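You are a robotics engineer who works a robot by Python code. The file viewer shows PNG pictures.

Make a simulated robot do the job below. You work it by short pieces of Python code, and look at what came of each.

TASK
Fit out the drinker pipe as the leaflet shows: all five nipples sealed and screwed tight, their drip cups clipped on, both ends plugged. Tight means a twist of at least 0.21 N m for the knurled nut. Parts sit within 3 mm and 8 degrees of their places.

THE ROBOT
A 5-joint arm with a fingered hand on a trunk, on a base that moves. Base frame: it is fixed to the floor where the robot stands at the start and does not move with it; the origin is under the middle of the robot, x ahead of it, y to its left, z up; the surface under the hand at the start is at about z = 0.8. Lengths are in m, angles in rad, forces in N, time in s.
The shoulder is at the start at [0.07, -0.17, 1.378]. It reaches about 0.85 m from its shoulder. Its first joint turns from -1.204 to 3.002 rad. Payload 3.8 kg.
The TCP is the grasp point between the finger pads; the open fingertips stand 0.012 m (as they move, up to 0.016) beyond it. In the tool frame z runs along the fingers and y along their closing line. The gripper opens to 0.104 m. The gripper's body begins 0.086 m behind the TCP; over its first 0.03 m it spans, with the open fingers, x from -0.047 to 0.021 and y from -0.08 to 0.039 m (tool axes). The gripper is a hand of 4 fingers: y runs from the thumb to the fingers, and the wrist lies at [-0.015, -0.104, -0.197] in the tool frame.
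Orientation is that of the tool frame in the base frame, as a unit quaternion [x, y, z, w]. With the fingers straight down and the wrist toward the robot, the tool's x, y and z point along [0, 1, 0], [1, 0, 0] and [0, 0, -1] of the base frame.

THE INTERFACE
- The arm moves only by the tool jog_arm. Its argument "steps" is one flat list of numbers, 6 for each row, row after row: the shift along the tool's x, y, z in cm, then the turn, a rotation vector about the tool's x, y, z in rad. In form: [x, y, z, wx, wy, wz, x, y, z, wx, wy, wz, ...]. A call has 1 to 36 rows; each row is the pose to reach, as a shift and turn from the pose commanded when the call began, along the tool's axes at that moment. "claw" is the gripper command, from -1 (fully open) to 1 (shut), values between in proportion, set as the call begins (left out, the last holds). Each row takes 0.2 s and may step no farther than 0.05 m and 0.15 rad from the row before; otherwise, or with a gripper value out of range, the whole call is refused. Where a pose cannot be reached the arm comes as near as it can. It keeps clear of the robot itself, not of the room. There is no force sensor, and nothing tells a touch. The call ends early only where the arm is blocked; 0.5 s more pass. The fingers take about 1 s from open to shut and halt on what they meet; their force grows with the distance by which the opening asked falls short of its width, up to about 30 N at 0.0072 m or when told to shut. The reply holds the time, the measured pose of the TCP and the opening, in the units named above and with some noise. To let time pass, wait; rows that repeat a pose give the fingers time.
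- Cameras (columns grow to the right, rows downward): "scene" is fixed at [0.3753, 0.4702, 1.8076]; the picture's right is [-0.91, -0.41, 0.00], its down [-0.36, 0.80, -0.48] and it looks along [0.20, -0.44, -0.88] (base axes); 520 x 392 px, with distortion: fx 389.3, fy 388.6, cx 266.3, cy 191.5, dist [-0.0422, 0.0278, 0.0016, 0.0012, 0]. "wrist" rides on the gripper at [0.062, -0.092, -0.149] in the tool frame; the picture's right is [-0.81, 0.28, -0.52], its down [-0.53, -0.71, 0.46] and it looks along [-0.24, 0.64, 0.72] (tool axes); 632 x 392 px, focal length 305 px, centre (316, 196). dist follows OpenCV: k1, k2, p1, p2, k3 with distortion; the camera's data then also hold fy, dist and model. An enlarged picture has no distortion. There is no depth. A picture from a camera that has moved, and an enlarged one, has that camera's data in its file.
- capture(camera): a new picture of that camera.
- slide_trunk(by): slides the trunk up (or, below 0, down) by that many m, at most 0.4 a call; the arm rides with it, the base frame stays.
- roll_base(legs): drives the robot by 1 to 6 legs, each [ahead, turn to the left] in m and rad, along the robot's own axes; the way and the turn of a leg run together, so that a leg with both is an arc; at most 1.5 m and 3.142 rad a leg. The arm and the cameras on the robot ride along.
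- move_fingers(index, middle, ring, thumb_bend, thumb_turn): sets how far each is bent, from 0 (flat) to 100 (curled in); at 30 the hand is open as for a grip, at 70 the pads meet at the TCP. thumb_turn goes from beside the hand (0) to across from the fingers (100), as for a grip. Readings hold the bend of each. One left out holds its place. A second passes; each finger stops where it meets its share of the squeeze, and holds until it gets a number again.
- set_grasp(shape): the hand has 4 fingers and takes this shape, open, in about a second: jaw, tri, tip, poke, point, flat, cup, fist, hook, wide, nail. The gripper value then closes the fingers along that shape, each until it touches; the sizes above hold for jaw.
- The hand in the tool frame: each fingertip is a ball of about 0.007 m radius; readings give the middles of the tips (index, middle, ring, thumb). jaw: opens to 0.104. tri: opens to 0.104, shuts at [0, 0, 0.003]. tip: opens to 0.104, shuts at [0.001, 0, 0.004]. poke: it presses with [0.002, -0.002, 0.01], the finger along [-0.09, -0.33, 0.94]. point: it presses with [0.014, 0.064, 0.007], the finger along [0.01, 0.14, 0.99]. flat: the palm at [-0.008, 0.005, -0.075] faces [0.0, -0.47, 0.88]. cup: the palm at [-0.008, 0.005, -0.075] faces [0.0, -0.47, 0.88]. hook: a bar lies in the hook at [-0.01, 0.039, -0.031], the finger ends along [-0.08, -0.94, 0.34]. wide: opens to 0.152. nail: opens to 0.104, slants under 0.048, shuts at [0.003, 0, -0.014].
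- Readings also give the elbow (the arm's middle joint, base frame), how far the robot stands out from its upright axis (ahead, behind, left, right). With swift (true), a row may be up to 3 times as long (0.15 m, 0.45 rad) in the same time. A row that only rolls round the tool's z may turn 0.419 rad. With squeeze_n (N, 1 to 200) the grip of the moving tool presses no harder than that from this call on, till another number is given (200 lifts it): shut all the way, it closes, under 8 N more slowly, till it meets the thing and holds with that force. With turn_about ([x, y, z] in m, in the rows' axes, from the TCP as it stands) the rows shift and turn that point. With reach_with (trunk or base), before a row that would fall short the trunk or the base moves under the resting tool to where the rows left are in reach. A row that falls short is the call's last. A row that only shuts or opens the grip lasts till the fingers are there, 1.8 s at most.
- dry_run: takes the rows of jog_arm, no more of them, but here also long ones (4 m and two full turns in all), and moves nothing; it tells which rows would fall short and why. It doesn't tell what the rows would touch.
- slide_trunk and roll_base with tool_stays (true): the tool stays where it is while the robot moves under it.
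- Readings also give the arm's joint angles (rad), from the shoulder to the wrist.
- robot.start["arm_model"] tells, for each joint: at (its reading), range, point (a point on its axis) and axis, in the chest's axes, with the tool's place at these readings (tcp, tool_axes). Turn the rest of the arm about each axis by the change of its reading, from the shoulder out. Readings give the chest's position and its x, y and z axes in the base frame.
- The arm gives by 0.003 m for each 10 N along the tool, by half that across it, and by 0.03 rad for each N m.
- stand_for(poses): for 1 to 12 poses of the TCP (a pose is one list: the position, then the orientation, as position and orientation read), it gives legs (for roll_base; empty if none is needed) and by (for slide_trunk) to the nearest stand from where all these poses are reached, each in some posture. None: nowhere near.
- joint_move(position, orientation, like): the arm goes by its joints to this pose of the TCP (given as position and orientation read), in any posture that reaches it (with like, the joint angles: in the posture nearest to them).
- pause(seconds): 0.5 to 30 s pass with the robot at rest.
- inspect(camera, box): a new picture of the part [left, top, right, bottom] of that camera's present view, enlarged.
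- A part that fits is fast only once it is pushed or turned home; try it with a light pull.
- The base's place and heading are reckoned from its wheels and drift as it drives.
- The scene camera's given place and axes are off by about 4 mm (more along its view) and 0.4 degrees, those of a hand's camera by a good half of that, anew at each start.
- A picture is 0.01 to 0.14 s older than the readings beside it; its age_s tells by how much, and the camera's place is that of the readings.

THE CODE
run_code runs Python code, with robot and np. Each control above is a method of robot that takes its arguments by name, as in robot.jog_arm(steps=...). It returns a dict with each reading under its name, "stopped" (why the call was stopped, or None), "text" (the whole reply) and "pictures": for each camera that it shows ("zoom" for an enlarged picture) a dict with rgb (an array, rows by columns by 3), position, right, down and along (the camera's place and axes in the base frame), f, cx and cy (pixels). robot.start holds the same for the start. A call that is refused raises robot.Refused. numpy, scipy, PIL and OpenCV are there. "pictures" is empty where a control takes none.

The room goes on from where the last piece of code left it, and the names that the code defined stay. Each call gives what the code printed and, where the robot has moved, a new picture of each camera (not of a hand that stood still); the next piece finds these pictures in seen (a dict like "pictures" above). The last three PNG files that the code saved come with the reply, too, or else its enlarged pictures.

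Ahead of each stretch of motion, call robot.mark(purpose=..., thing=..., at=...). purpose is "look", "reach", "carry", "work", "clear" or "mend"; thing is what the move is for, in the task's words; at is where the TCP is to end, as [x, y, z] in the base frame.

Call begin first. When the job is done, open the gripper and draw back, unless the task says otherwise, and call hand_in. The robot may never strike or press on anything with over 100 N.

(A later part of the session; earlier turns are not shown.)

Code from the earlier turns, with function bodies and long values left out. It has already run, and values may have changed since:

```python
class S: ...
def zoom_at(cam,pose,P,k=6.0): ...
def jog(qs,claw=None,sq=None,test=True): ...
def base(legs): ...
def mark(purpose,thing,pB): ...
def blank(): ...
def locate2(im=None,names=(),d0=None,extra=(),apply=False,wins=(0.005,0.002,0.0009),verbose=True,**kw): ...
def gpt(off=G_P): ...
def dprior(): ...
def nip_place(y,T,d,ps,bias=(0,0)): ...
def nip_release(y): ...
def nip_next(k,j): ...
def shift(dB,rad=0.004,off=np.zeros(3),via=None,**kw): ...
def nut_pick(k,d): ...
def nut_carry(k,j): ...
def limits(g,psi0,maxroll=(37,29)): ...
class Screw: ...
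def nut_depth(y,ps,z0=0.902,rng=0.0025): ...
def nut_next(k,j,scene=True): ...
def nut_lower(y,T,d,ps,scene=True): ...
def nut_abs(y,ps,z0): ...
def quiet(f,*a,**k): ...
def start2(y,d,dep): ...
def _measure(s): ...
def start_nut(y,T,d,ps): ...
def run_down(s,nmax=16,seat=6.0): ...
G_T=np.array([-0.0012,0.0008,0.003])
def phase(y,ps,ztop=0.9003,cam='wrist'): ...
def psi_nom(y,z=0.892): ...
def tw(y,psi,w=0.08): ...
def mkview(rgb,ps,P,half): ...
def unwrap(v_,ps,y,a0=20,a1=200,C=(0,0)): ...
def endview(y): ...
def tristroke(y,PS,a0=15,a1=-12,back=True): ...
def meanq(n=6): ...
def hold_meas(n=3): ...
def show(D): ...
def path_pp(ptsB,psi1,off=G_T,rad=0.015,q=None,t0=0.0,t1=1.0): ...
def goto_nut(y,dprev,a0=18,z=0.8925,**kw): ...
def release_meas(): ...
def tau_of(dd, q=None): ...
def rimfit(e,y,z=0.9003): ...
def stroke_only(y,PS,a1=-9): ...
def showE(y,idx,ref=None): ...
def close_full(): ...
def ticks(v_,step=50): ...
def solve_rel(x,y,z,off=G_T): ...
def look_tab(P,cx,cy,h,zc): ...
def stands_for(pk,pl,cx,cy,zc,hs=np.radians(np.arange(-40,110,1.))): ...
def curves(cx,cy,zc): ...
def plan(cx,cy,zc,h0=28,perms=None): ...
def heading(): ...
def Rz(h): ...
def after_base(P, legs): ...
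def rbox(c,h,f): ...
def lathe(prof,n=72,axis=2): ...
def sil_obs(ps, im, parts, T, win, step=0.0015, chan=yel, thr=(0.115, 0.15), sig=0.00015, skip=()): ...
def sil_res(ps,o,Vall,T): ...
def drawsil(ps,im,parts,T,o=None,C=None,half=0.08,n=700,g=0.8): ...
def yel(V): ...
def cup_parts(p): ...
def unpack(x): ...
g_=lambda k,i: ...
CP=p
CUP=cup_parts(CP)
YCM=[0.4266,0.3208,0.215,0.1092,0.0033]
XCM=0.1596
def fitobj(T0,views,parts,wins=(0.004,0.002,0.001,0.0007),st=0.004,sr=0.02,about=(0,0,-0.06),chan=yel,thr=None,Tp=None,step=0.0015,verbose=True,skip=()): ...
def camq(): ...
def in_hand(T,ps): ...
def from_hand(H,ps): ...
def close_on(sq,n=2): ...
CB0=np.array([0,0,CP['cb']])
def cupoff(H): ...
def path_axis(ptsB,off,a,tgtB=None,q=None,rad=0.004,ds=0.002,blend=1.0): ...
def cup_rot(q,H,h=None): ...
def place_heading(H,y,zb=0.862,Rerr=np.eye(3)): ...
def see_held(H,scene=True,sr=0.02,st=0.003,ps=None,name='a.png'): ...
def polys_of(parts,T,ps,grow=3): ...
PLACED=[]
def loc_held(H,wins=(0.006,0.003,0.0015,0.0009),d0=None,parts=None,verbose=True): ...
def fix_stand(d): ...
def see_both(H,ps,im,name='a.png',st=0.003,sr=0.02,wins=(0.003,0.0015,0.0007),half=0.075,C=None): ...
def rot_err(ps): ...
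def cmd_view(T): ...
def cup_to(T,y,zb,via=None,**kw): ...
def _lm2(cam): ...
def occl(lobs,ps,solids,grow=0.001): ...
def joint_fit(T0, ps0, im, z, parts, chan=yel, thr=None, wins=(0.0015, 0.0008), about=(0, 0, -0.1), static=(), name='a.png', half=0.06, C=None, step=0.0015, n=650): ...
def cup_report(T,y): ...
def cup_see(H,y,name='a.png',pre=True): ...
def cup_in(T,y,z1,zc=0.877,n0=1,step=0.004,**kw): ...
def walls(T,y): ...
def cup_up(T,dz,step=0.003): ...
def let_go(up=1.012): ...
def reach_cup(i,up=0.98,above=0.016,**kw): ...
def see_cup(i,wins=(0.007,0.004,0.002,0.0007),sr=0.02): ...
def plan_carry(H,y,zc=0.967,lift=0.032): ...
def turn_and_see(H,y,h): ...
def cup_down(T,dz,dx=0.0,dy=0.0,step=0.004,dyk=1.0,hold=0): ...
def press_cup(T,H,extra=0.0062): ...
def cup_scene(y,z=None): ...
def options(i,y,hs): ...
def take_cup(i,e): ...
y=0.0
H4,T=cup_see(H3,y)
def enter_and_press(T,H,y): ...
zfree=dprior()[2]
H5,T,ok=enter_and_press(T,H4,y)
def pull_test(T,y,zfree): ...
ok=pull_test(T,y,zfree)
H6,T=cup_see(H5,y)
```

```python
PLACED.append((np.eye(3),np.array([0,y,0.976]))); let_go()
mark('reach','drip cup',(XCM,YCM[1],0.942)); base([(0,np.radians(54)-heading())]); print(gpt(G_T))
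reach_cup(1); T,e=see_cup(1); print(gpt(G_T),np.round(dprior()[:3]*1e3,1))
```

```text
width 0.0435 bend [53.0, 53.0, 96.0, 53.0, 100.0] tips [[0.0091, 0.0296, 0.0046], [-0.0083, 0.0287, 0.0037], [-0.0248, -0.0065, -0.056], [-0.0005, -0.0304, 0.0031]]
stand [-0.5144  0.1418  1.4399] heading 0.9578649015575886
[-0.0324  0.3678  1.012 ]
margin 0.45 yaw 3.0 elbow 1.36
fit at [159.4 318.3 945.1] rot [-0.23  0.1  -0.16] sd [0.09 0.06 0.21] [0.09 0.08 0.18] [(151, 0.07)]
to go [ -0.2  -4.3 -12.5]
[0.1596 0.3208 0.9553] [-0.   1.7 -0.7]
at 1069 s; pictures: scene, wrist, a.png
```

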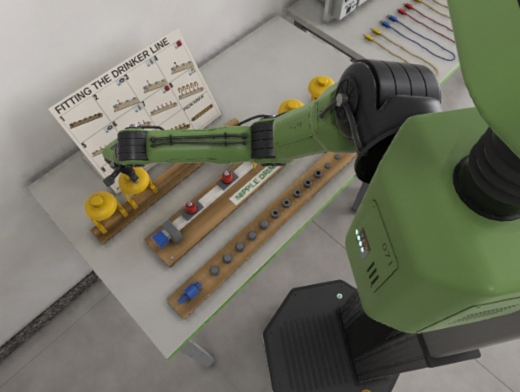

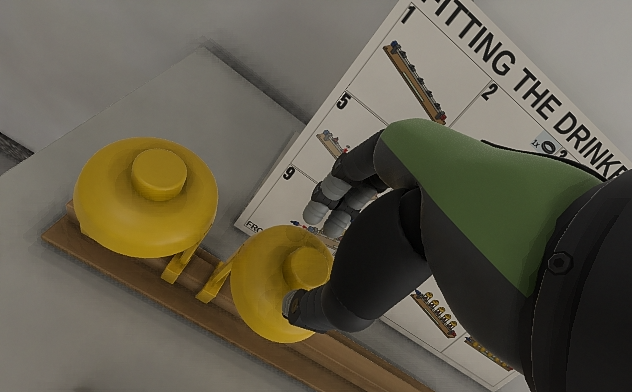

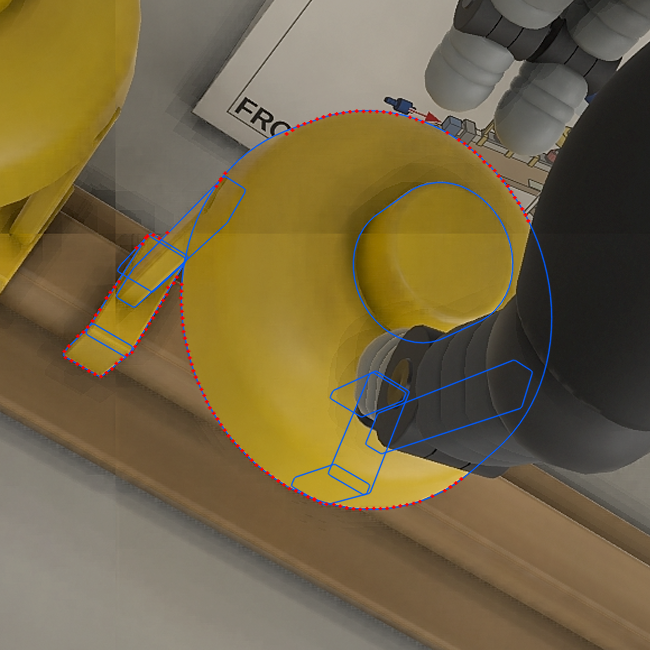

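```python
y=0.13
T,H0=take_cup(1,e)
rows=plan_carry(H0,y); print(len(rows))
```

```text
shut [63.0, 63.0, 100.0, 62.0, 100.0] [[0.0088, 0.0162, 0.0039], [-0.0087, 0.0158, 0.0046], [-0.025, -0.0049, -0.0652], [0.0003, -0.0191, 0.0028]]
fit at [159.2 320.8 946.5] rot [-0.    0.41 -1.04] sd [0.09 0.06 0.25] [0.08 0.07 0.15] [(142, 0.07)]
to go [-0.4  0.7  0.9]
in hand [-0.4  0.4 -0.9]
heading 33.17 q [-0.16  0.39  2.09 -1.37  0.67] margin 0.43
lean at rail top [-2.14  0.32 -1.  ]
carry to [-0.032  0.321  0.967]
0.16 1.41
16
at 1072 s; pictures: scene, wrist, a.png
```

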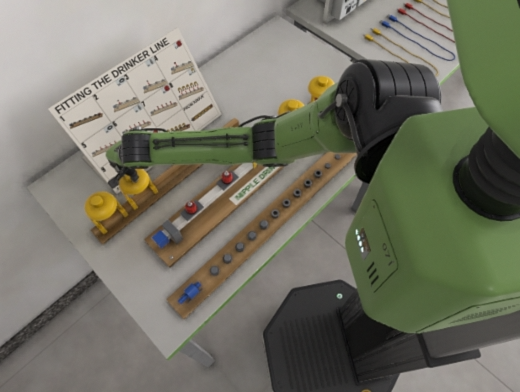

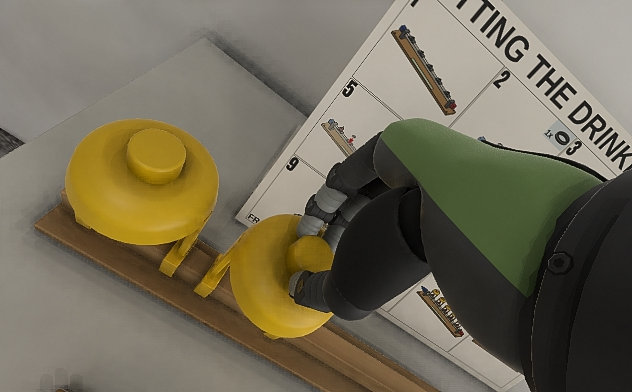

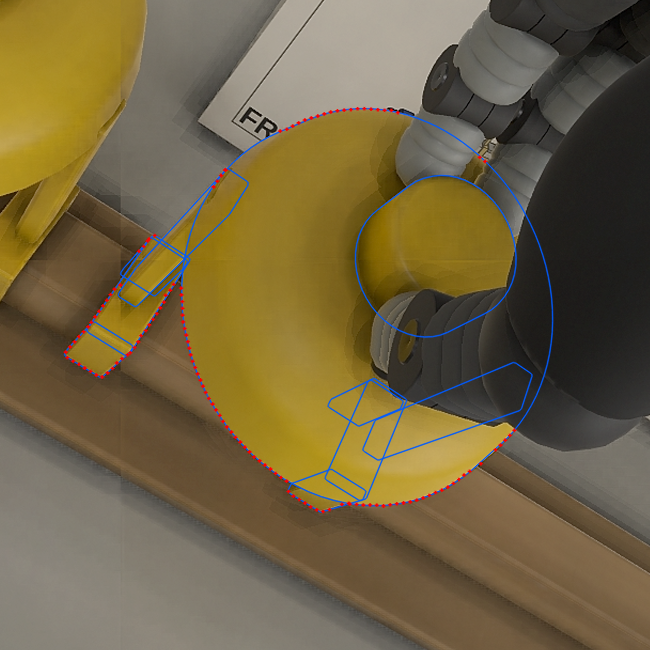

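```python
mark('carry','drip cup',(0,y,0.976))
jog(rows)
H1,T=see_held(H0); print(S.r['fingertips'])
hs_=np.degrees([place_heading(H_,y)[0] for H_ in (H0,H1,in_hand(S.Ts,S.ps))]); print(hs_)
imE=S.im; dE,psE=locate2(im=imE,d0=dprior(),extra=polys_of(CUP,T,S.ps,4),wins=(0.006,0.003,0.0015,0.0009)); zE=zoom_at('wrist',psE,(-0.15,0.39,0.825),k=5)
```

```text
fit at [ -31.4  323.7 1098.6] rot [ 0.39  0.32 13.27] sd [0.12 0.09 0.25] [0.08 0.07 0.14] [(143, 0.06)]
in hand [-0.68  0.64 -0.83] change [ 0.41 -0.09 -0.83] clip shift [-0.47 -0.73  0.06]
fit at [ -30.4  324.7 1097.8] rot [ 0.31  0.23 13.18] sd [0.42 0.12 0.83] [0.07 0.07 0.14] [(184, 0.09)]
[[0.0088, 0.0162, 0.0039], [-0.0082, 0.0177, 0.0042], [-0.0251, -0.0038, -0.0662], [0.0003, -0.0191, 0.0028]]
[33.1668 34.9385 34.3795]
locate2 dt [1.46 3.91 1.75] rot [ 0.57 -0.   -0.14] sd [0.6  0.65 0.98]
    pipe_nb:-0.00(64) pipe_ft:0.03(30) pl_nb:0.01(27) pl_endt:0.00(8) {}
at 1076 s; pictures: scene, wrist, a.png
```

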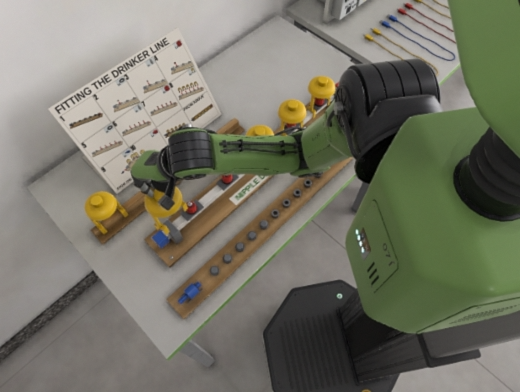

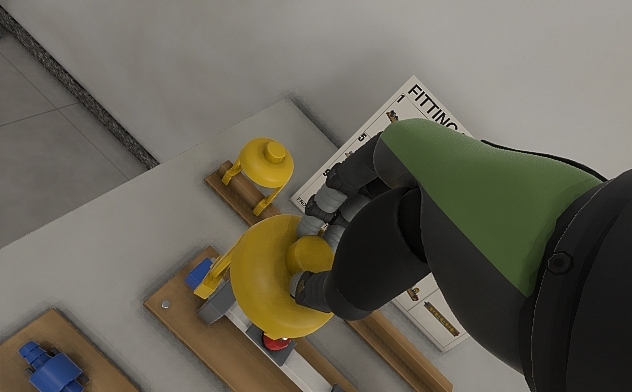

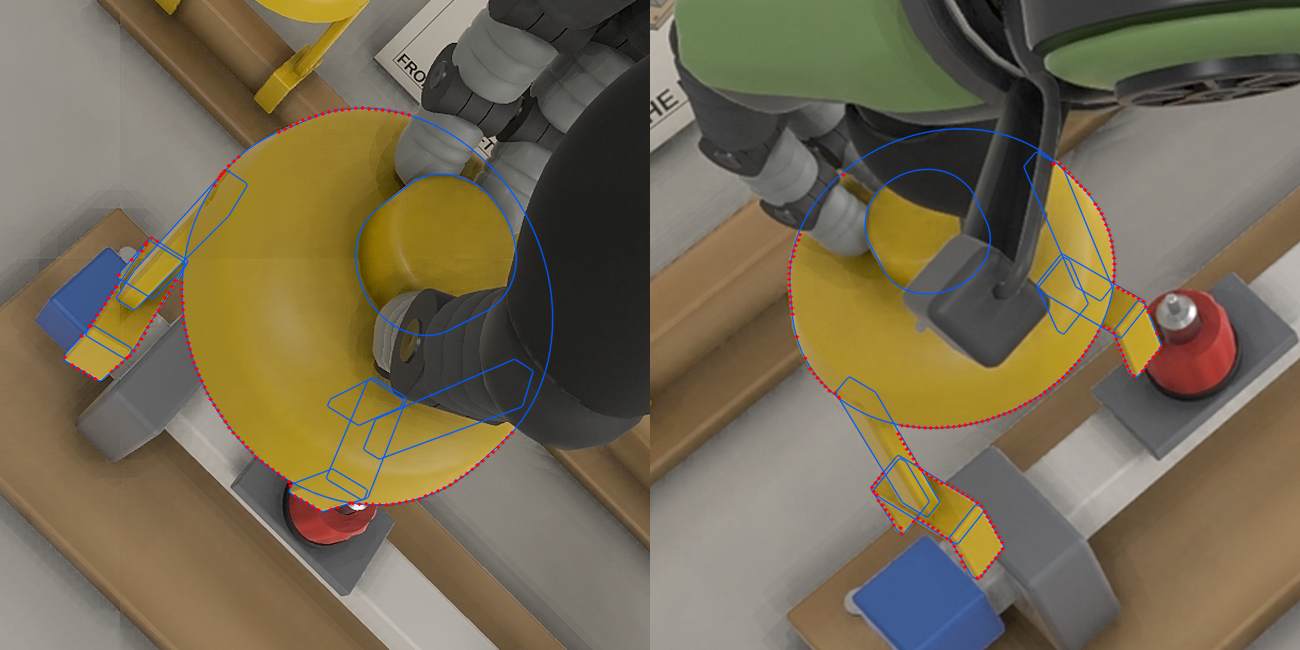

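```python
H2,T=turn_and_see(H1,y,np.radians(35.0))
Hc=cup_to(T,y,0.8795,via=[(0,y,0.935)],v=0.03,vend=(0.006,0.006))
H3,T=cup_see(H1,y); walls(T,y)
```

```text
stand [-0.5143  0.1416  1.4399] heading 0.6083307014280872
locate2 dt [1.04 4.05 1.34] rot [ 0.58 -0.39 -0.07] sd [0.46 0.45 0.49]
    pipe_nb:0.14(74) pipe_ft:-0.23(30) pipe_ft:-0.20(10) pl_ft:-0.24(6) pl_nb:-0.73(27) pl_endt:0.06(8) pl_ft:-0.25(6) pl_nb:-0.76(25) pl_endt:0.00(8) pl_nb:-0.69(4) lab_n:0.21(28) lab_f:-0.18(21) lab_l:-0.12(13) pl_endb:0.86(5) pl_endb:0.13(7) {}
fit at [   2.6  148.3 1096.5] rot [ 1.31 -0.59 -6.78] sd [0.21 0.11 0.33] [0.06 0.07 0.12] [(115, 0.25), (203, 0.15)]
   wrist clips at [  2.7  151.38 968.59] rot [ 1.38 -0.61 -6.63]
   scene clips at [  3.49 151.7  967.73] rot [ 1.36 -0.48 -6.71]
   both clips at [  4.07 151.19 966.65] rot [ 1.31 -0.59 -6.78]
in hand [-1.02  1.76  0.85] change [-0.65  0.81  0.1 ] clip shift [1.49 2.59 1.69]
stand [-0.5146  0.1425  1.4399] 34.94
yaw at the pipe if upright [ 0.   -0.   -0.02]
end rot [-0.92 -0.    0.  ]
joint: sd [0.16 0.12 0.34] [0.08 0.07 0.14] cam d [2.52 3.17 1.98] [ 0.46 -0.26 -0.01] scene shift [ 0.02 -0.04] res [(145, 0.06), (196, 0.14)] [(409, 0.03), (452, 0.05)]
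clips at [  0.03   0.38 882.01] rot [-1.    0.03  0.35] knob top [   0.09    2.65 1011.92]
in hand [-0.99  0.43 -0.92] change [-0.69  0.88 -0.11]
   left clip x -0.19  y off 0.37  z 881.39
   right clip x 0.25  y off 0.38  z 882.64
at 1079 s; pictures: scene, wrist, a.png
```

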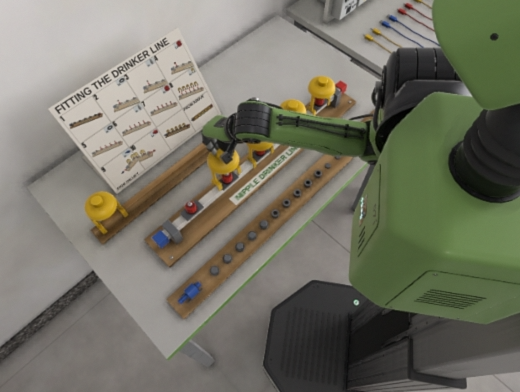

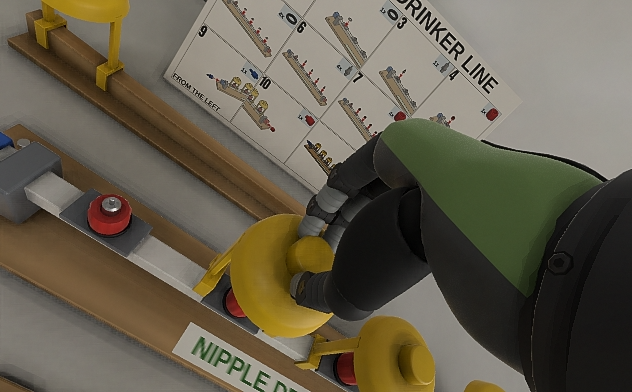

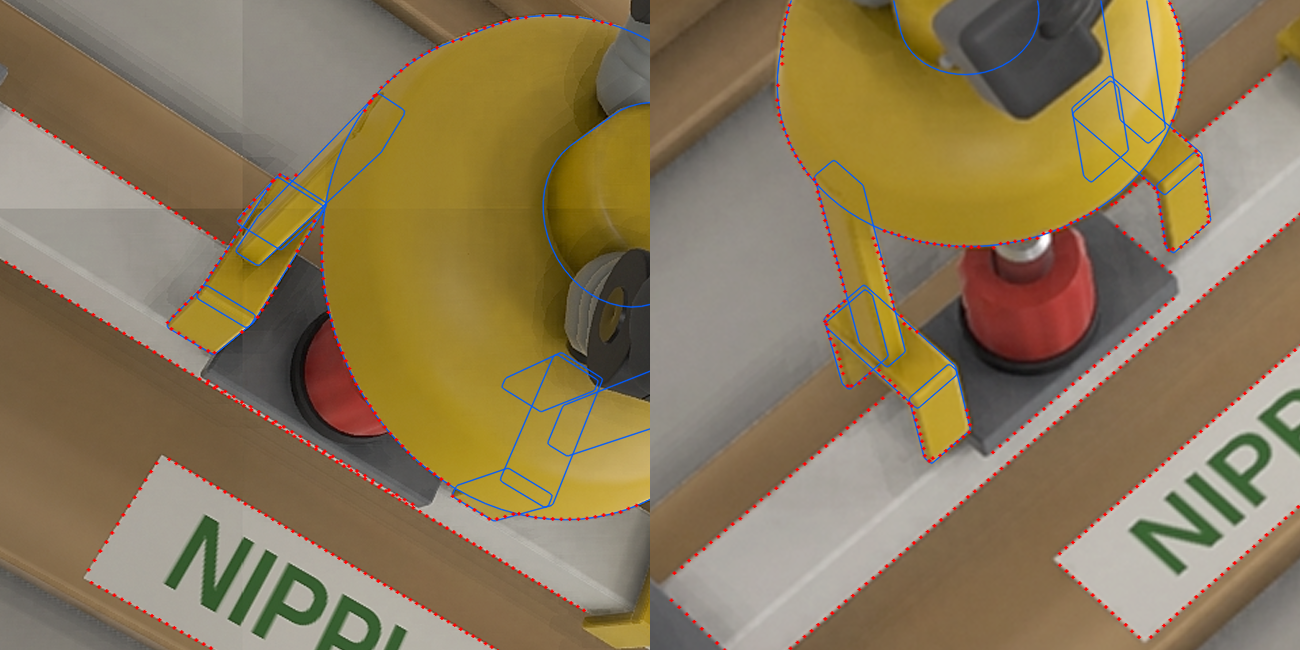

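```python
cup_in(T,y,0.8717,zc=0.8785,n0=1,step=0.0035)
H4,T=cup_see(H3,y); walls(T,y)
```

```text
end rot [-0.3  0.   0. ] 3 rows
joint: sd [0.15 0.11 0.34] [0.08 0.07 0.13] cam d [2.43 3.29 0.96] [ 0.52 -0.22 -0.18] scene shift [ 0.   -0.02] res [(148, 0.05), (192, 0.11)] [(411, 0.04), (449, 0.05)]
clips at [ -0.17   0.23 870.73] rot [-0.27  0.01 -0.29] knob top [  -0.15    0.84 1000.65]
in hand [-0.98  0.38 -1.02] change [-0.03 -0.03  0.13]
   left clip x 0.02  y off 0.23  z 870.57
   right clip x -0.35  y off 0.23  z 870.90
at 1080 s; pictures: scene, wrist, a.png
```

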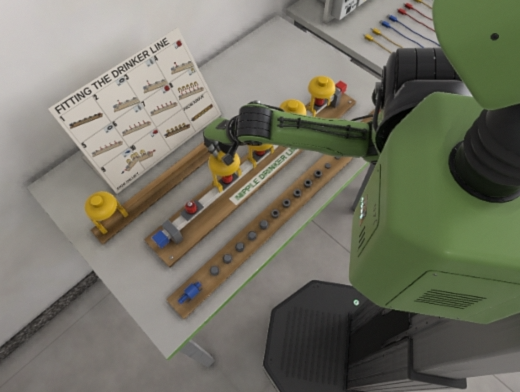

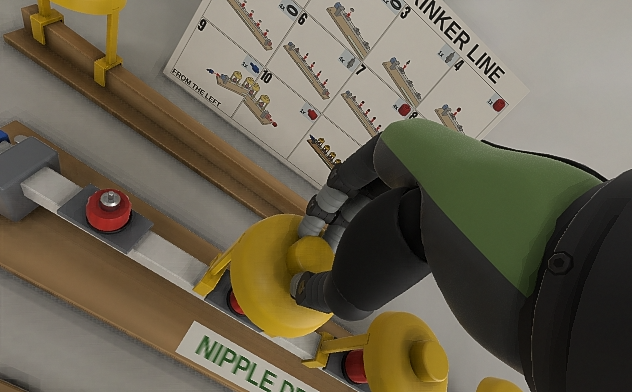

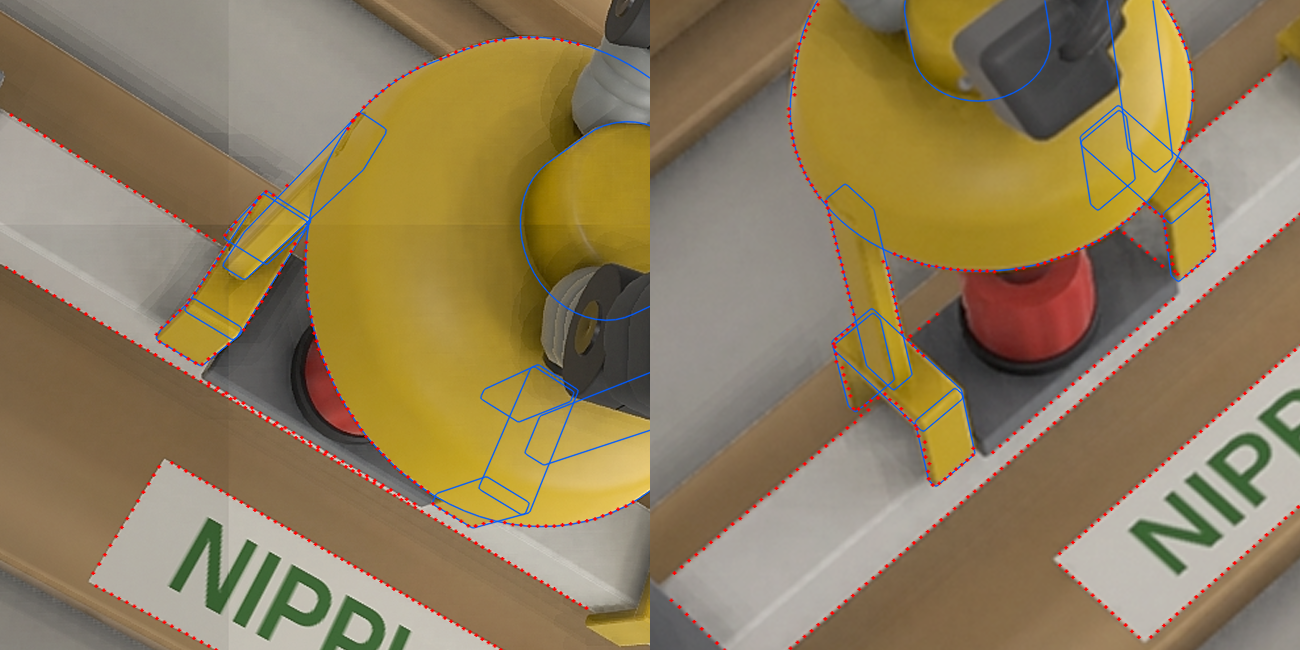

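```python
zfree=S.dl[2]
H5,T,ok=enter_and_press(T,H4,y)
def pull_test(T,H,y,zfree):
    c0=cup_scene(y); cup_up(T,S.dl[2]-zfree+0.0028); c1=cup_scene(y); H2,T2=cup_see(H,y); give=S.dl[2]-zfree
    print('pull: cup',c0,'->',c1,'arm gives',round(give*1e3,1)); return abs(c1[0][1]-c0[0][1])<0.5 and give<-0.0007
if ok: ok=pull_test(T,H5,y,zfree)
print(ok)
```

```text
joint: sd [0.15 0.11 0.35] [0.08 0.07 0.13] cam d [2.13 2.75 1.11] [ 0.38 -0.16 -0.14] scene shift [ 0.01 -0.03] res [(145, 0.05), (181, 0.13)] [(418, 0.04), (441, 0.05)]
clips at [ -0.2  -0.6 866.6] rot [-0.11 -0.04 -0.13] knob top [ -0.28  -0.36 996.52]
in hand [-0.97  0.4  -0.98] change [-0.1   0.11 -0.12]
   left clip x -0.11  y off -0.60  z 866.54
   right clip x -0.28  y off -0.60  z 866.67
joint: sd [0.15 0.11 0.34] [0.09 0.08 0.15] cam d [1.6  6.63 6.78] [ 0.57 -0.29  0.04] scene shift [-0.09  0.07] res [(147, 0.07), (162, 0.12)] [(364, 0.05), (409, 0.05)]
clips at [  0.23   0.05 846.02] rot [-0.04 -0.02 -0.02] knob top [  0.18   0.14 975.95]
in hand [-1.39  1.16 -1.36] change [ 0.24 -1.56  0.07]
   left clip x 0.24  y off 0.05  z 846.00
   right clip x 0.22  y off 0.05  z 846.05
scene ([0.21, 0.29], -0.22, 140) prior [2.1 6.4 6.5]
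joint: sd [0.15 0.11 0.35] [0.09 0.08 0.14] cam d [ 1.89  5.19 -1.17] [ 0.9  -0.2  -0.15] scene shift [-0.06  0.04] res [(149, 0.07), (163, 0.14)] [(364, 0.04), (412, 0.06)]
clips at [  0.15   0.02 846.03] rot [ 0.03  0.05 -0.08] knob top [  0.26  -0.04 975.95]
in hand [-0.15  1.03 -0.68] change [-0.04  0.34 -0.14]
pull: cup ([0.17, 0.32], -0.19, 136) -> ([0.18, 0.5], -0.26, 126) arm gives -2.1
True
at 1084 s; pictures: scene, wrist, a.png
```

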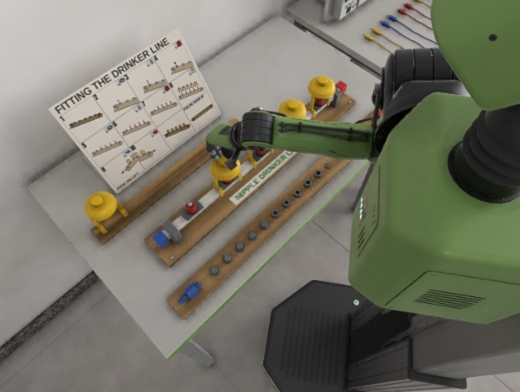

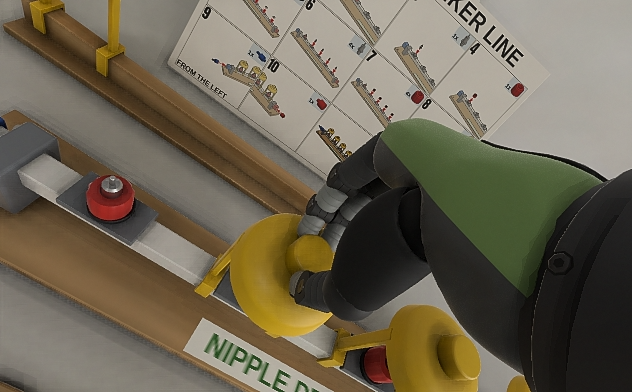

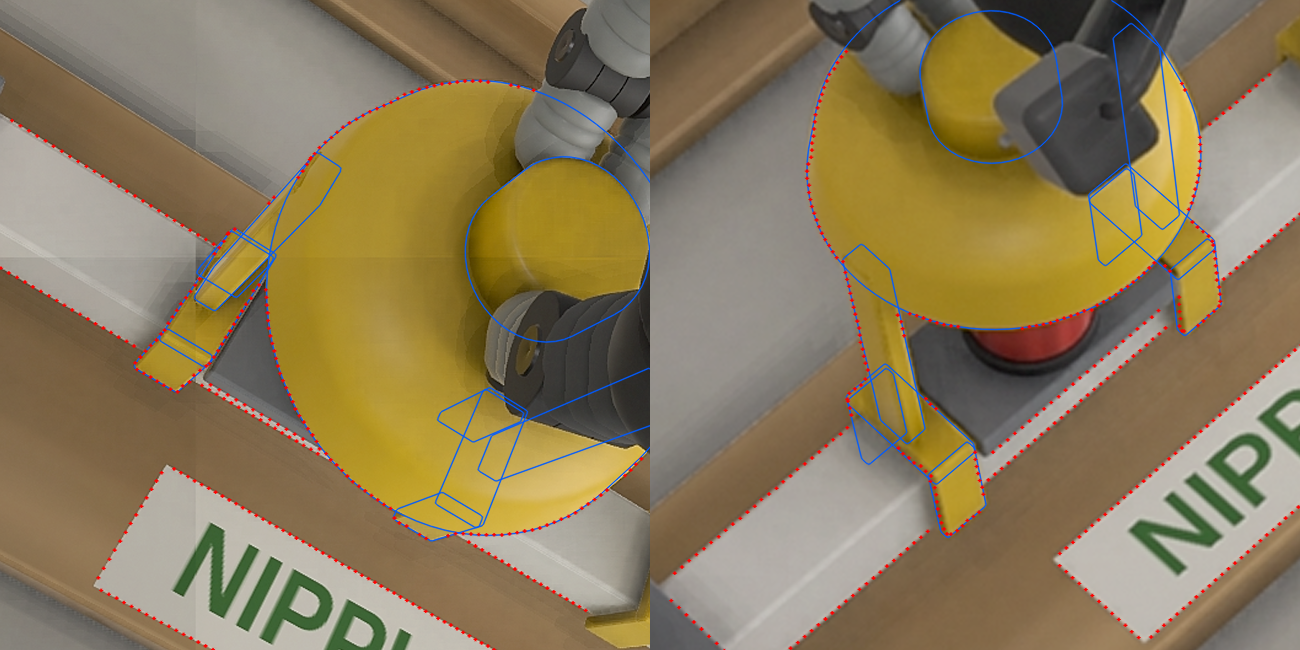

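```python
PLACED.append((np.eye(3),np.array([0,y,0.976]))); let_go()
mark('reach','drip cup',(XCM,YCM[0],0.942)); base([(0,np.radians(56)-heading())]); print(gpt(G_T))
reach_cup(0); T,e=see_cup(0); print(gpt(G_T),np.round(dprior()[:3]*1e3,1))
```

```text
width 0.044 bend [53.0, 53.0, 95.0, 53.0, 100.0] tips [[0.0085, 0.0286, 0.0039], [-0.0088, 0.0293, 0.0041], [-0.025, -0.0074, -0.0562], [-0.0003, -0.0299, 0.0027]]
stand [-0.514   0.1427  1.4399] heading 0.9839207035444236
[-0.0298  0.3127  1.012 ]
margin 0.34 yaw 18.6 elbow 1.12
fit at [161.  425.3 946.5] rot [-0.07  0.04 -0.08] sd [0.09 0.05 0.2 ] [0.08 0.07 0.17] [(181, 0.08)]
to go [  1.1  -4.1 -13.8]
[0.1596 0.4266 0.9553] [0.3 2.8 2.1]
at 1090 s; pictures: scene, wrist, a.png
```

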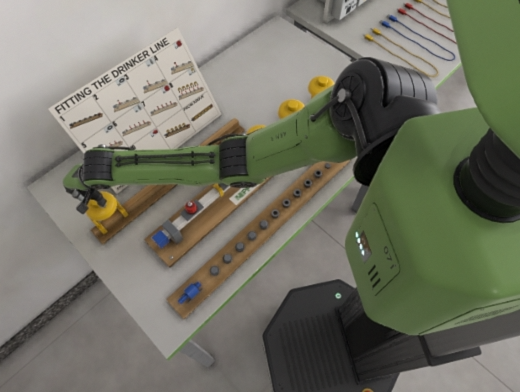

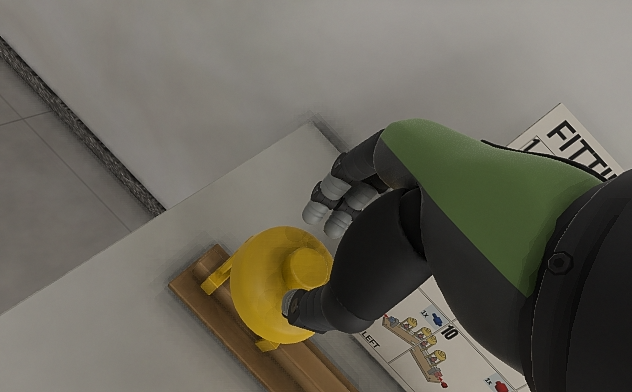

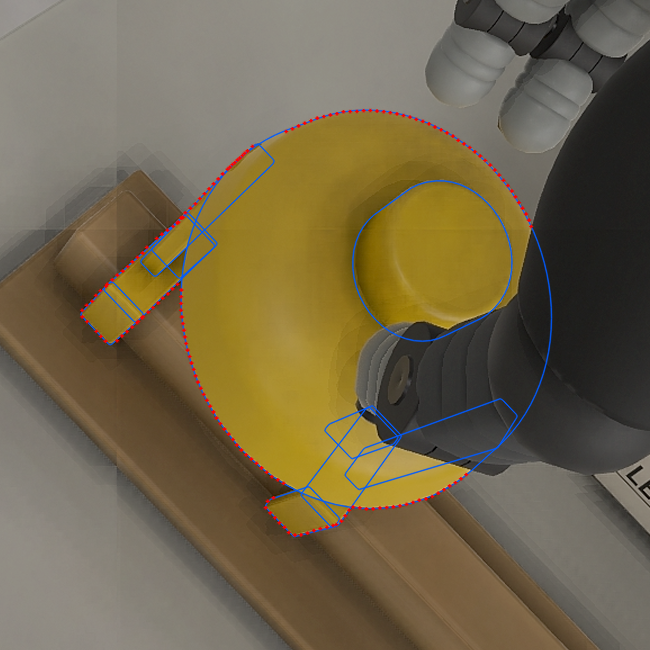

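```python
y=0.26
T,H0=take_cup(0,e)
rows=plan_carry(H0,y,zc=0.94); print(len(rows),S.r['elbow'])
```

```text
shut [64.0, 63.0, 98.0, 61.0, 100.0] [[0.0093, 0.0154, 0.0039], [-0.0091, 0.0158, 0.0043], [-0.0252, -0.0071, -0.0595], [-0.0002, -0.0209, 0.0034]]
fit at [160.5 425.9 946.4] rot [-0.01  0.2   0.9 ] sd [0.09 0.05 0.22] [0.08 0.07 0.16] [(163, 0.08)]
to go [-1.3 -0.6  0.2]
in hand [-1.3 -0.6 -0.2]
heading 46.8 q [-0.12  0.38  2.05 -1.37  0.67] margin 0.47
lean at rail top [-2.07  0.36  1.11]
carry to [-0.027  0.344  0.94 ]
0.29 1.17
15 [0.586, 0.1037, 1.1715]
at 1093 s; pictures: scene, wrist, a.png
```

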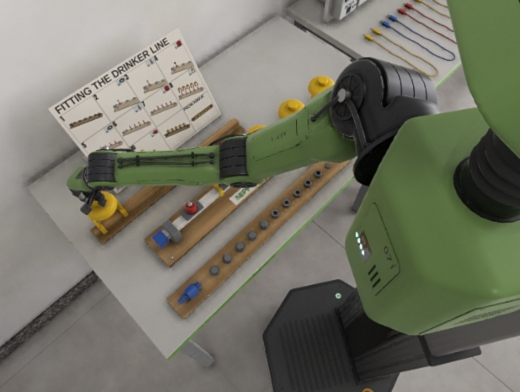

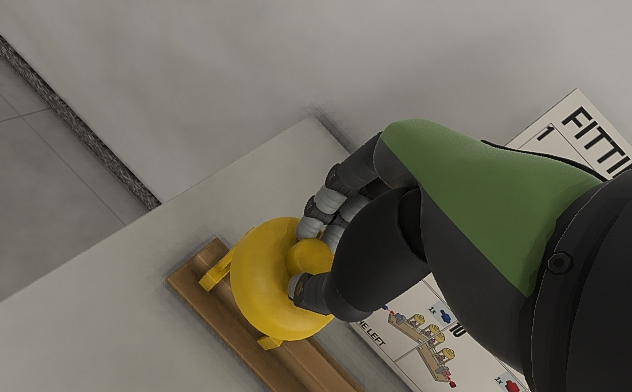

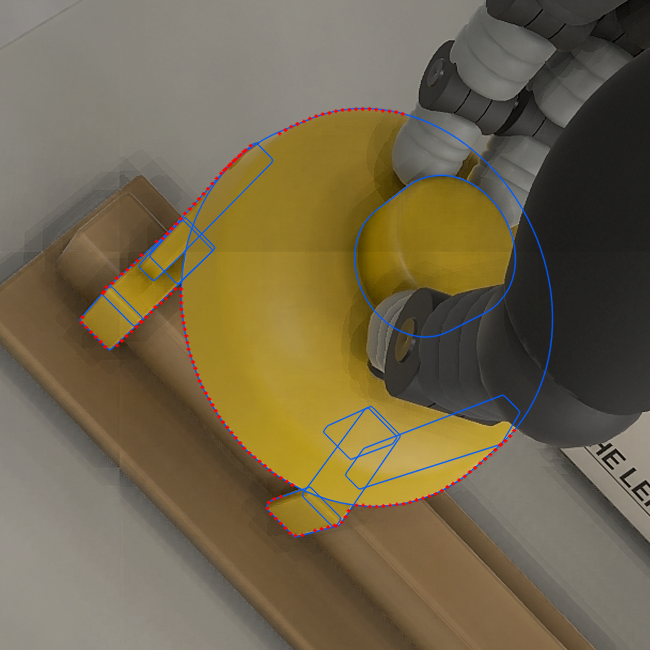

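```python
mark('carry','drip cup',(0,y,0.976))
jog(rows)
H1,T=see_held(H0); print(S.r['fingertips'])
hs_=np.degrees([place_heading(H_,y)[0] for H_ in (H0,H1,in_hand(S.Ts,S.ps))]); print(hs_)
imF=S.im; psF0=S.ps; zF=zoom_at('wrist',psF0,(-0.15,0.39,0.825),k=5)
```

```text
fit at [ -24.5  345.9 1071.6] rot [ 1.19 -0.03  3.72] sd [0.12 0.08 0.25] [0.07 0.07 0.15] [(162, 0.07)]
in hand [-1.86 -0.35 -0.3 ] change [ 0.07  0.54 -0.81] clip shift [ 0.67  0.13 -0.09]
fit at [ -25.4  346.4 1071.4] rot [ 1.25 -0.08  3.97] sd [0.39 0.09 0.77] [0.06 0.07 0.14] [(172, 0.06)]
[[0.0092, 0.0142, 0.0044], [-0.0094, 0.0159, 0.0038], [-0.0248, -0.0041, -0.0663], [-0.0009, -0.0205, 0.0031]]
[46.7954 49.0184 48.9584]
at 1096 s; pictures: scene, wrist, a.png
```

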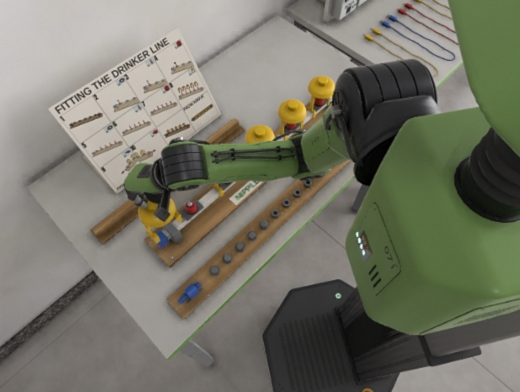

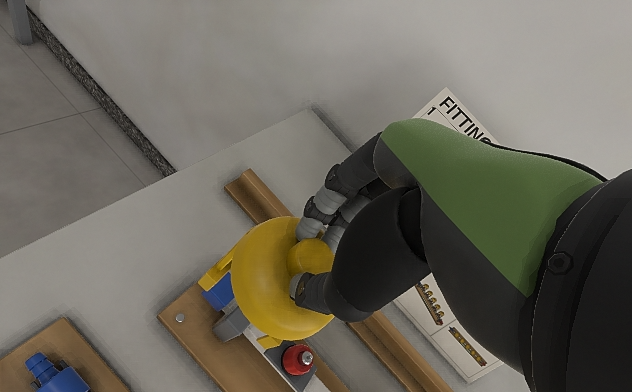

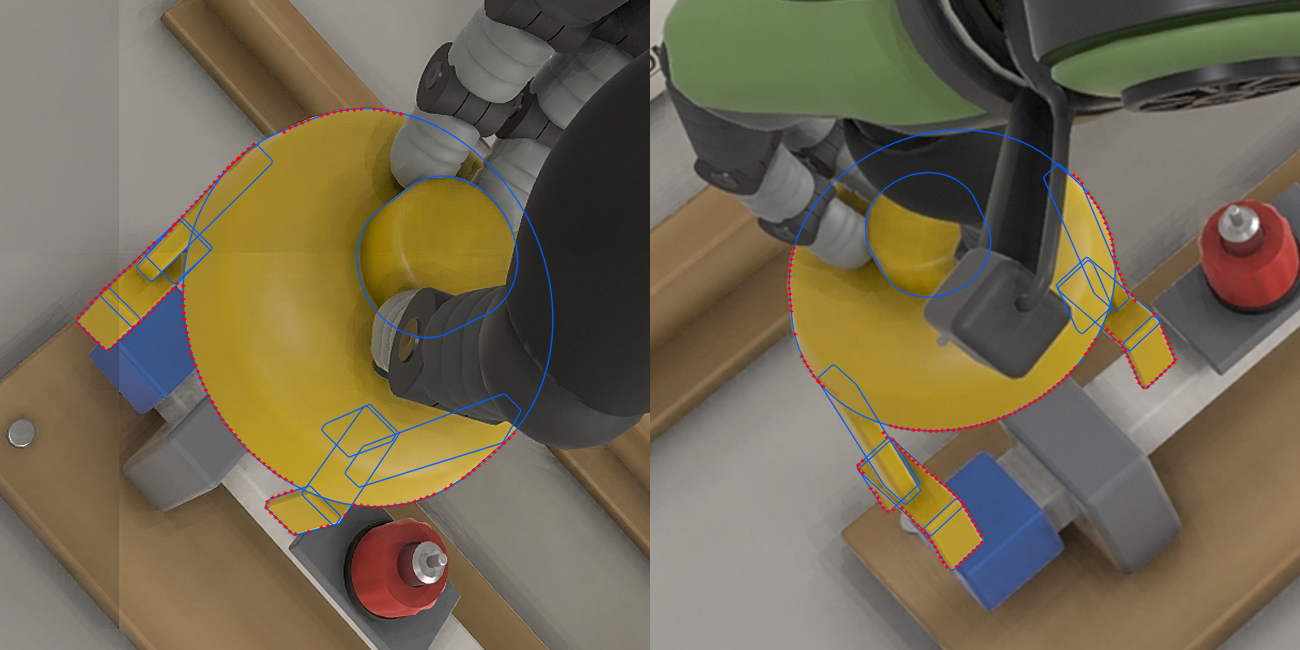

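```python
H2,T=turn_and_see(H1,y,np.radians(49.2))
Hc=cup_to(T,y,0.8795,via=[(0,y,0.928)],v=0.03,vend=(0.006,0.006))
H3,T=cup_see(H1,y); walls(T,y)
```

```text
stand [-0.512   0.1459  1.4399] heading 0.8605044182972359
locate2 dt [-1.53  0.89  1.37] rot [ 0.68 -0.28 -0.07] sd [0.49 0.45 0.85]
    pipe_nb:0.04(69) pipe_ft:0.01(16) pipe_ft:0.01(8) pl_nb:-0.05(27) pl_endt:0.06(4) pl_endb:0.08(8) {}
fit at [  -4.6  286.  1071.1] rot [ 1.2   0.01 -3.17] sd [0.1  0.07 0.2 ] [0.05 0.05 0.11] [(166, 0.08), (190, 0.09)]
   wrist clips at [ -4.54 288.79 941.49] rot [ 1.25 -0.05 -3.16]
   scene clips at [ -4.56 288.78 941.05] rot [ 1.2   0.07 -3.15]
   both clips at [ -4.56 288.75 941.25] rot [ 1.2   0.01 -3.17]
in hand [-1.87 -0.2  -0.08] change [ 0.07  0.04 -0.06] clip shift [ 0.07 -0.02  0.22]
stand [-0.515   0.1437  1.4399] 49.38
yaw at the pipe if upright [ 0.   -0.   -0.39]
end rot [-1.5 -0.  -0. ]
joint: sd [0.27 0.16 0.6 ] [0.08 0.08 0.16] cam d [2.4  2.75 0.86] [ 0.61 -0.08 -0.08] scene shift [-0.05  0.08] res [(165, 0.06), (171, 0.1)] [(120, 0.01), (224, 0.06)]
clips at [  0.61   0.09 879.41] rot [-1.53  0.01  0.21] knob top [   0.63    3.55 1009.29]
in hand [-1.88 -0.41 -0.38] change [-0.11  0.06 -0.21]
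   left clip x 0.47  y off 0.08  z 878.45
   right clip x 0.74  y off 0.11  z 880.37
at 1099 s; pictures: scene, wrist, a.png
```

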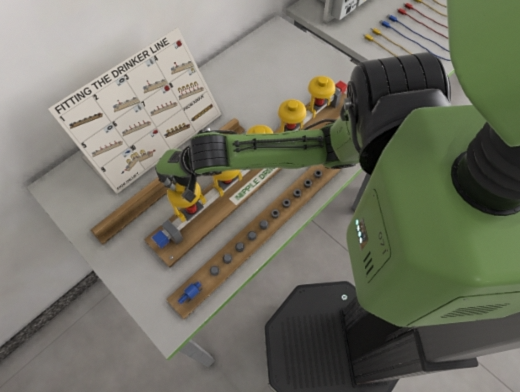

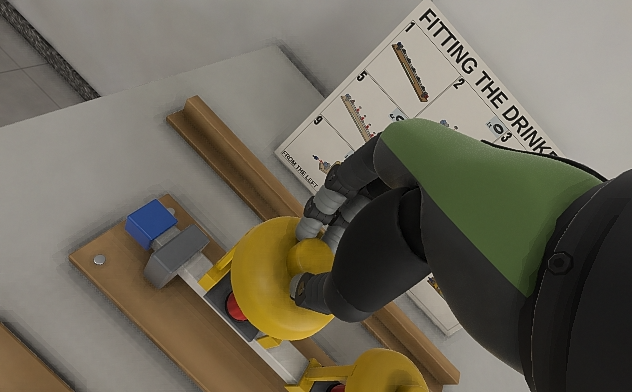

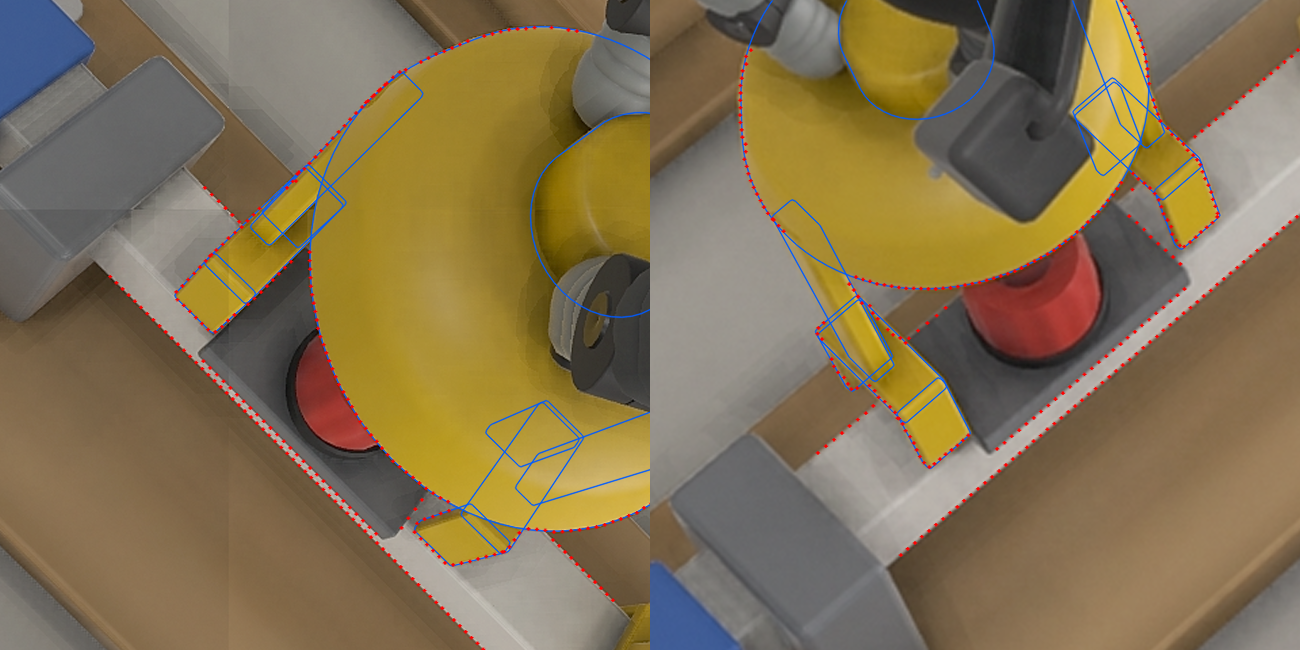

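```python
imG,psG=S.im,S.ps
cup_in(T,y,0.8720,zc=0.8775,n0=1,step=0.003)
H4,T=cup_see(H3,y); walls(T,y)
```

```text
end rot [-0.8 -0.  -0. ] 3 rows
joint: sd [0.28 0.18 0.63] [0.08 0.07 0.15] cam d [2.73 2.67 0.02] [ 0.66 -0.17 -0.27] scene shift [-0.09  0.1 ] res [(163, 0.08), (169, 0.1)] [(115, 0.03), (219, 0.05)]
clips at [  0.46  -0.03 870.96] rot [-0.78 -0.04 -0.29] knob top [   0.37    1.75 1000.87]
in hand [-1.89 -0.36 -0.22] change [ 0.06 -0.02  0.1 ]
   left clip x 0.65  y off -0.03  z 870.47
   right clip x 0.28  y off -0.02  z 871.45
at 1100 s; pictures: scene, wrist, a.png
```

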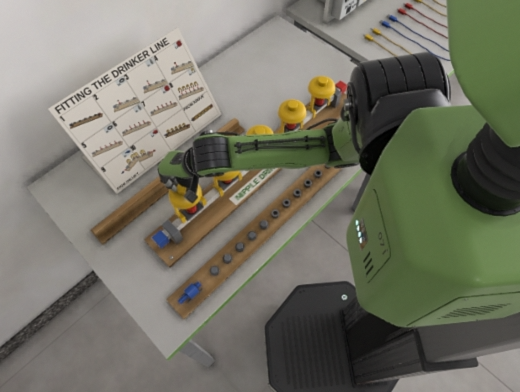

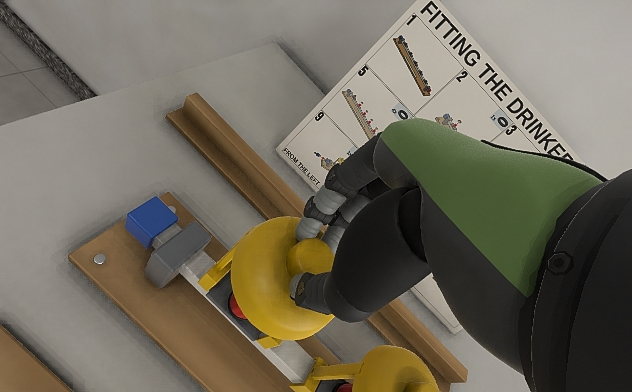

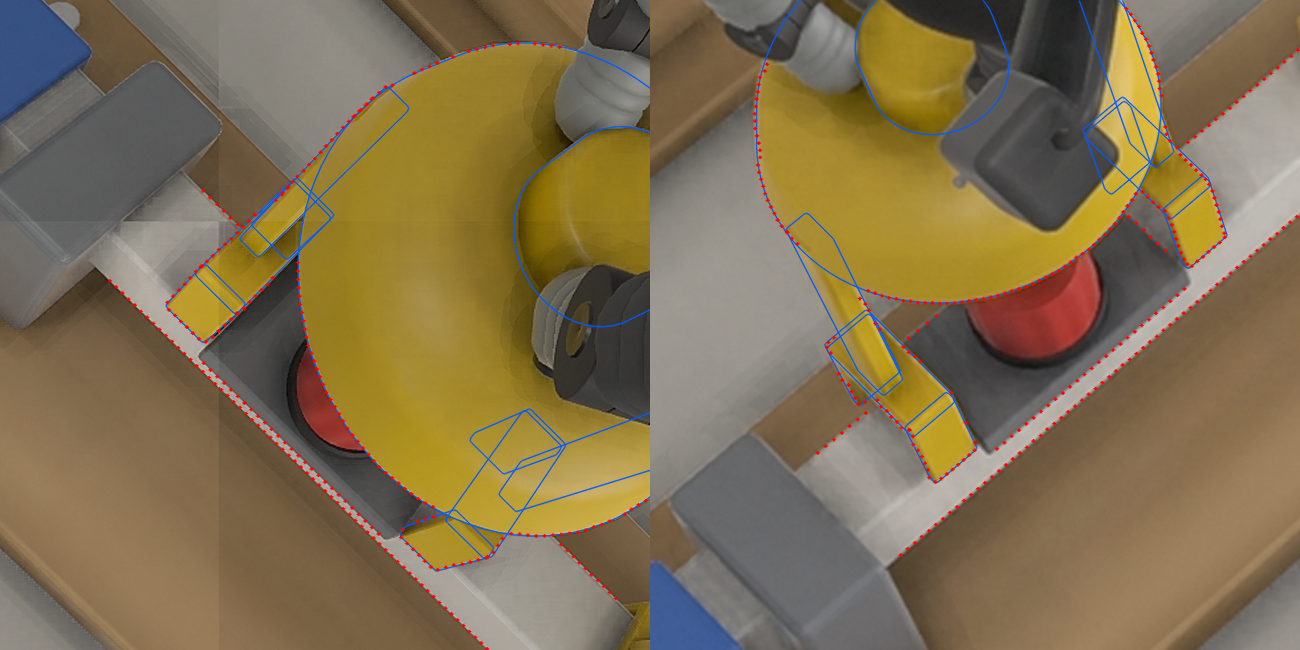

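```python
zfree=0.0005
H5,T,ok=enter_and_press(T,H4,y)
if ok: ok=pull_test(T,H5,y,zfree)
print(ok)
```

```text
joint: sd [0.29 0.18 0.66] [0.09 0.08 0.15] cam d [ 1.93  2.29 -0.06] [ 0.77 -0.28 -0.19] scene shift [-0.11  0.13] res [(168, 0.1), (167, 0.15)] [(114, 0.04), (217, 0.06)]
clips at [ -0.33  -0.02 866.41] rot [-0.37 -0.47 -0.09] knob top [ -1.4    0.82 996.32]
in hand [-1.43 -0.74 -0.23] change [-0.28 -0.15 -0.13]
   left clip x -0.28  y off -0.02  z 866.18
   right clip x -0.39  y off -0.02  z 866.64
joint: sd [0.31 0.19 0.69] [0.1  0.08 0.16] cam d [2.14 5.32 5.51] [ 0.86 -0.5   0.04] scene shift [-0.19  0.2 ] res [(162, 0.07), (140, 0.15)] [(99, 0.04), (190, 0.04)]
clips at [  0.07   0.13 845.76] rot [ 0.17  0.07 -0.07] knob top [  0.22  -0.26 975.68]
in hand [-0.92 -0.12 -0.96] change [ 1.13 -1.12  0.24]
   left clip x 0.12  y off 0.13  z 845.87
   right clip x 0.03  y off 0.13  z 845.65
scene ([-0.34, 0.05], -0.05, 126) prior [2.1 5.6 5.9]
joint: sd [0.31 0.18 0.7 ] [0.1  0.08 0.16] cam d [ 1.7   5.09 -0.31] [ 1.27 -0.45  0.16] scene shift [-0.18  0.2 ] res [(168, 0.06), (146, 0.15)] [(98, 0.03), (191, 0.04)]
clips at [ -0.39   0.25 846.87] rot [ 0.08  0.02 -0.03] knob top [ -0.33   0.07 976.79]
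in hand [-0.42 -0.11 -0.08] change [-0.19  0.31  0.08]
pull: cup ([-0.34, 0.04], -0.07, 123) -> ([-0.11, 0.1], -0.21, 128) arm gives -0.8
True
at 1104 s; pictures: scene, wrist, a.png
```

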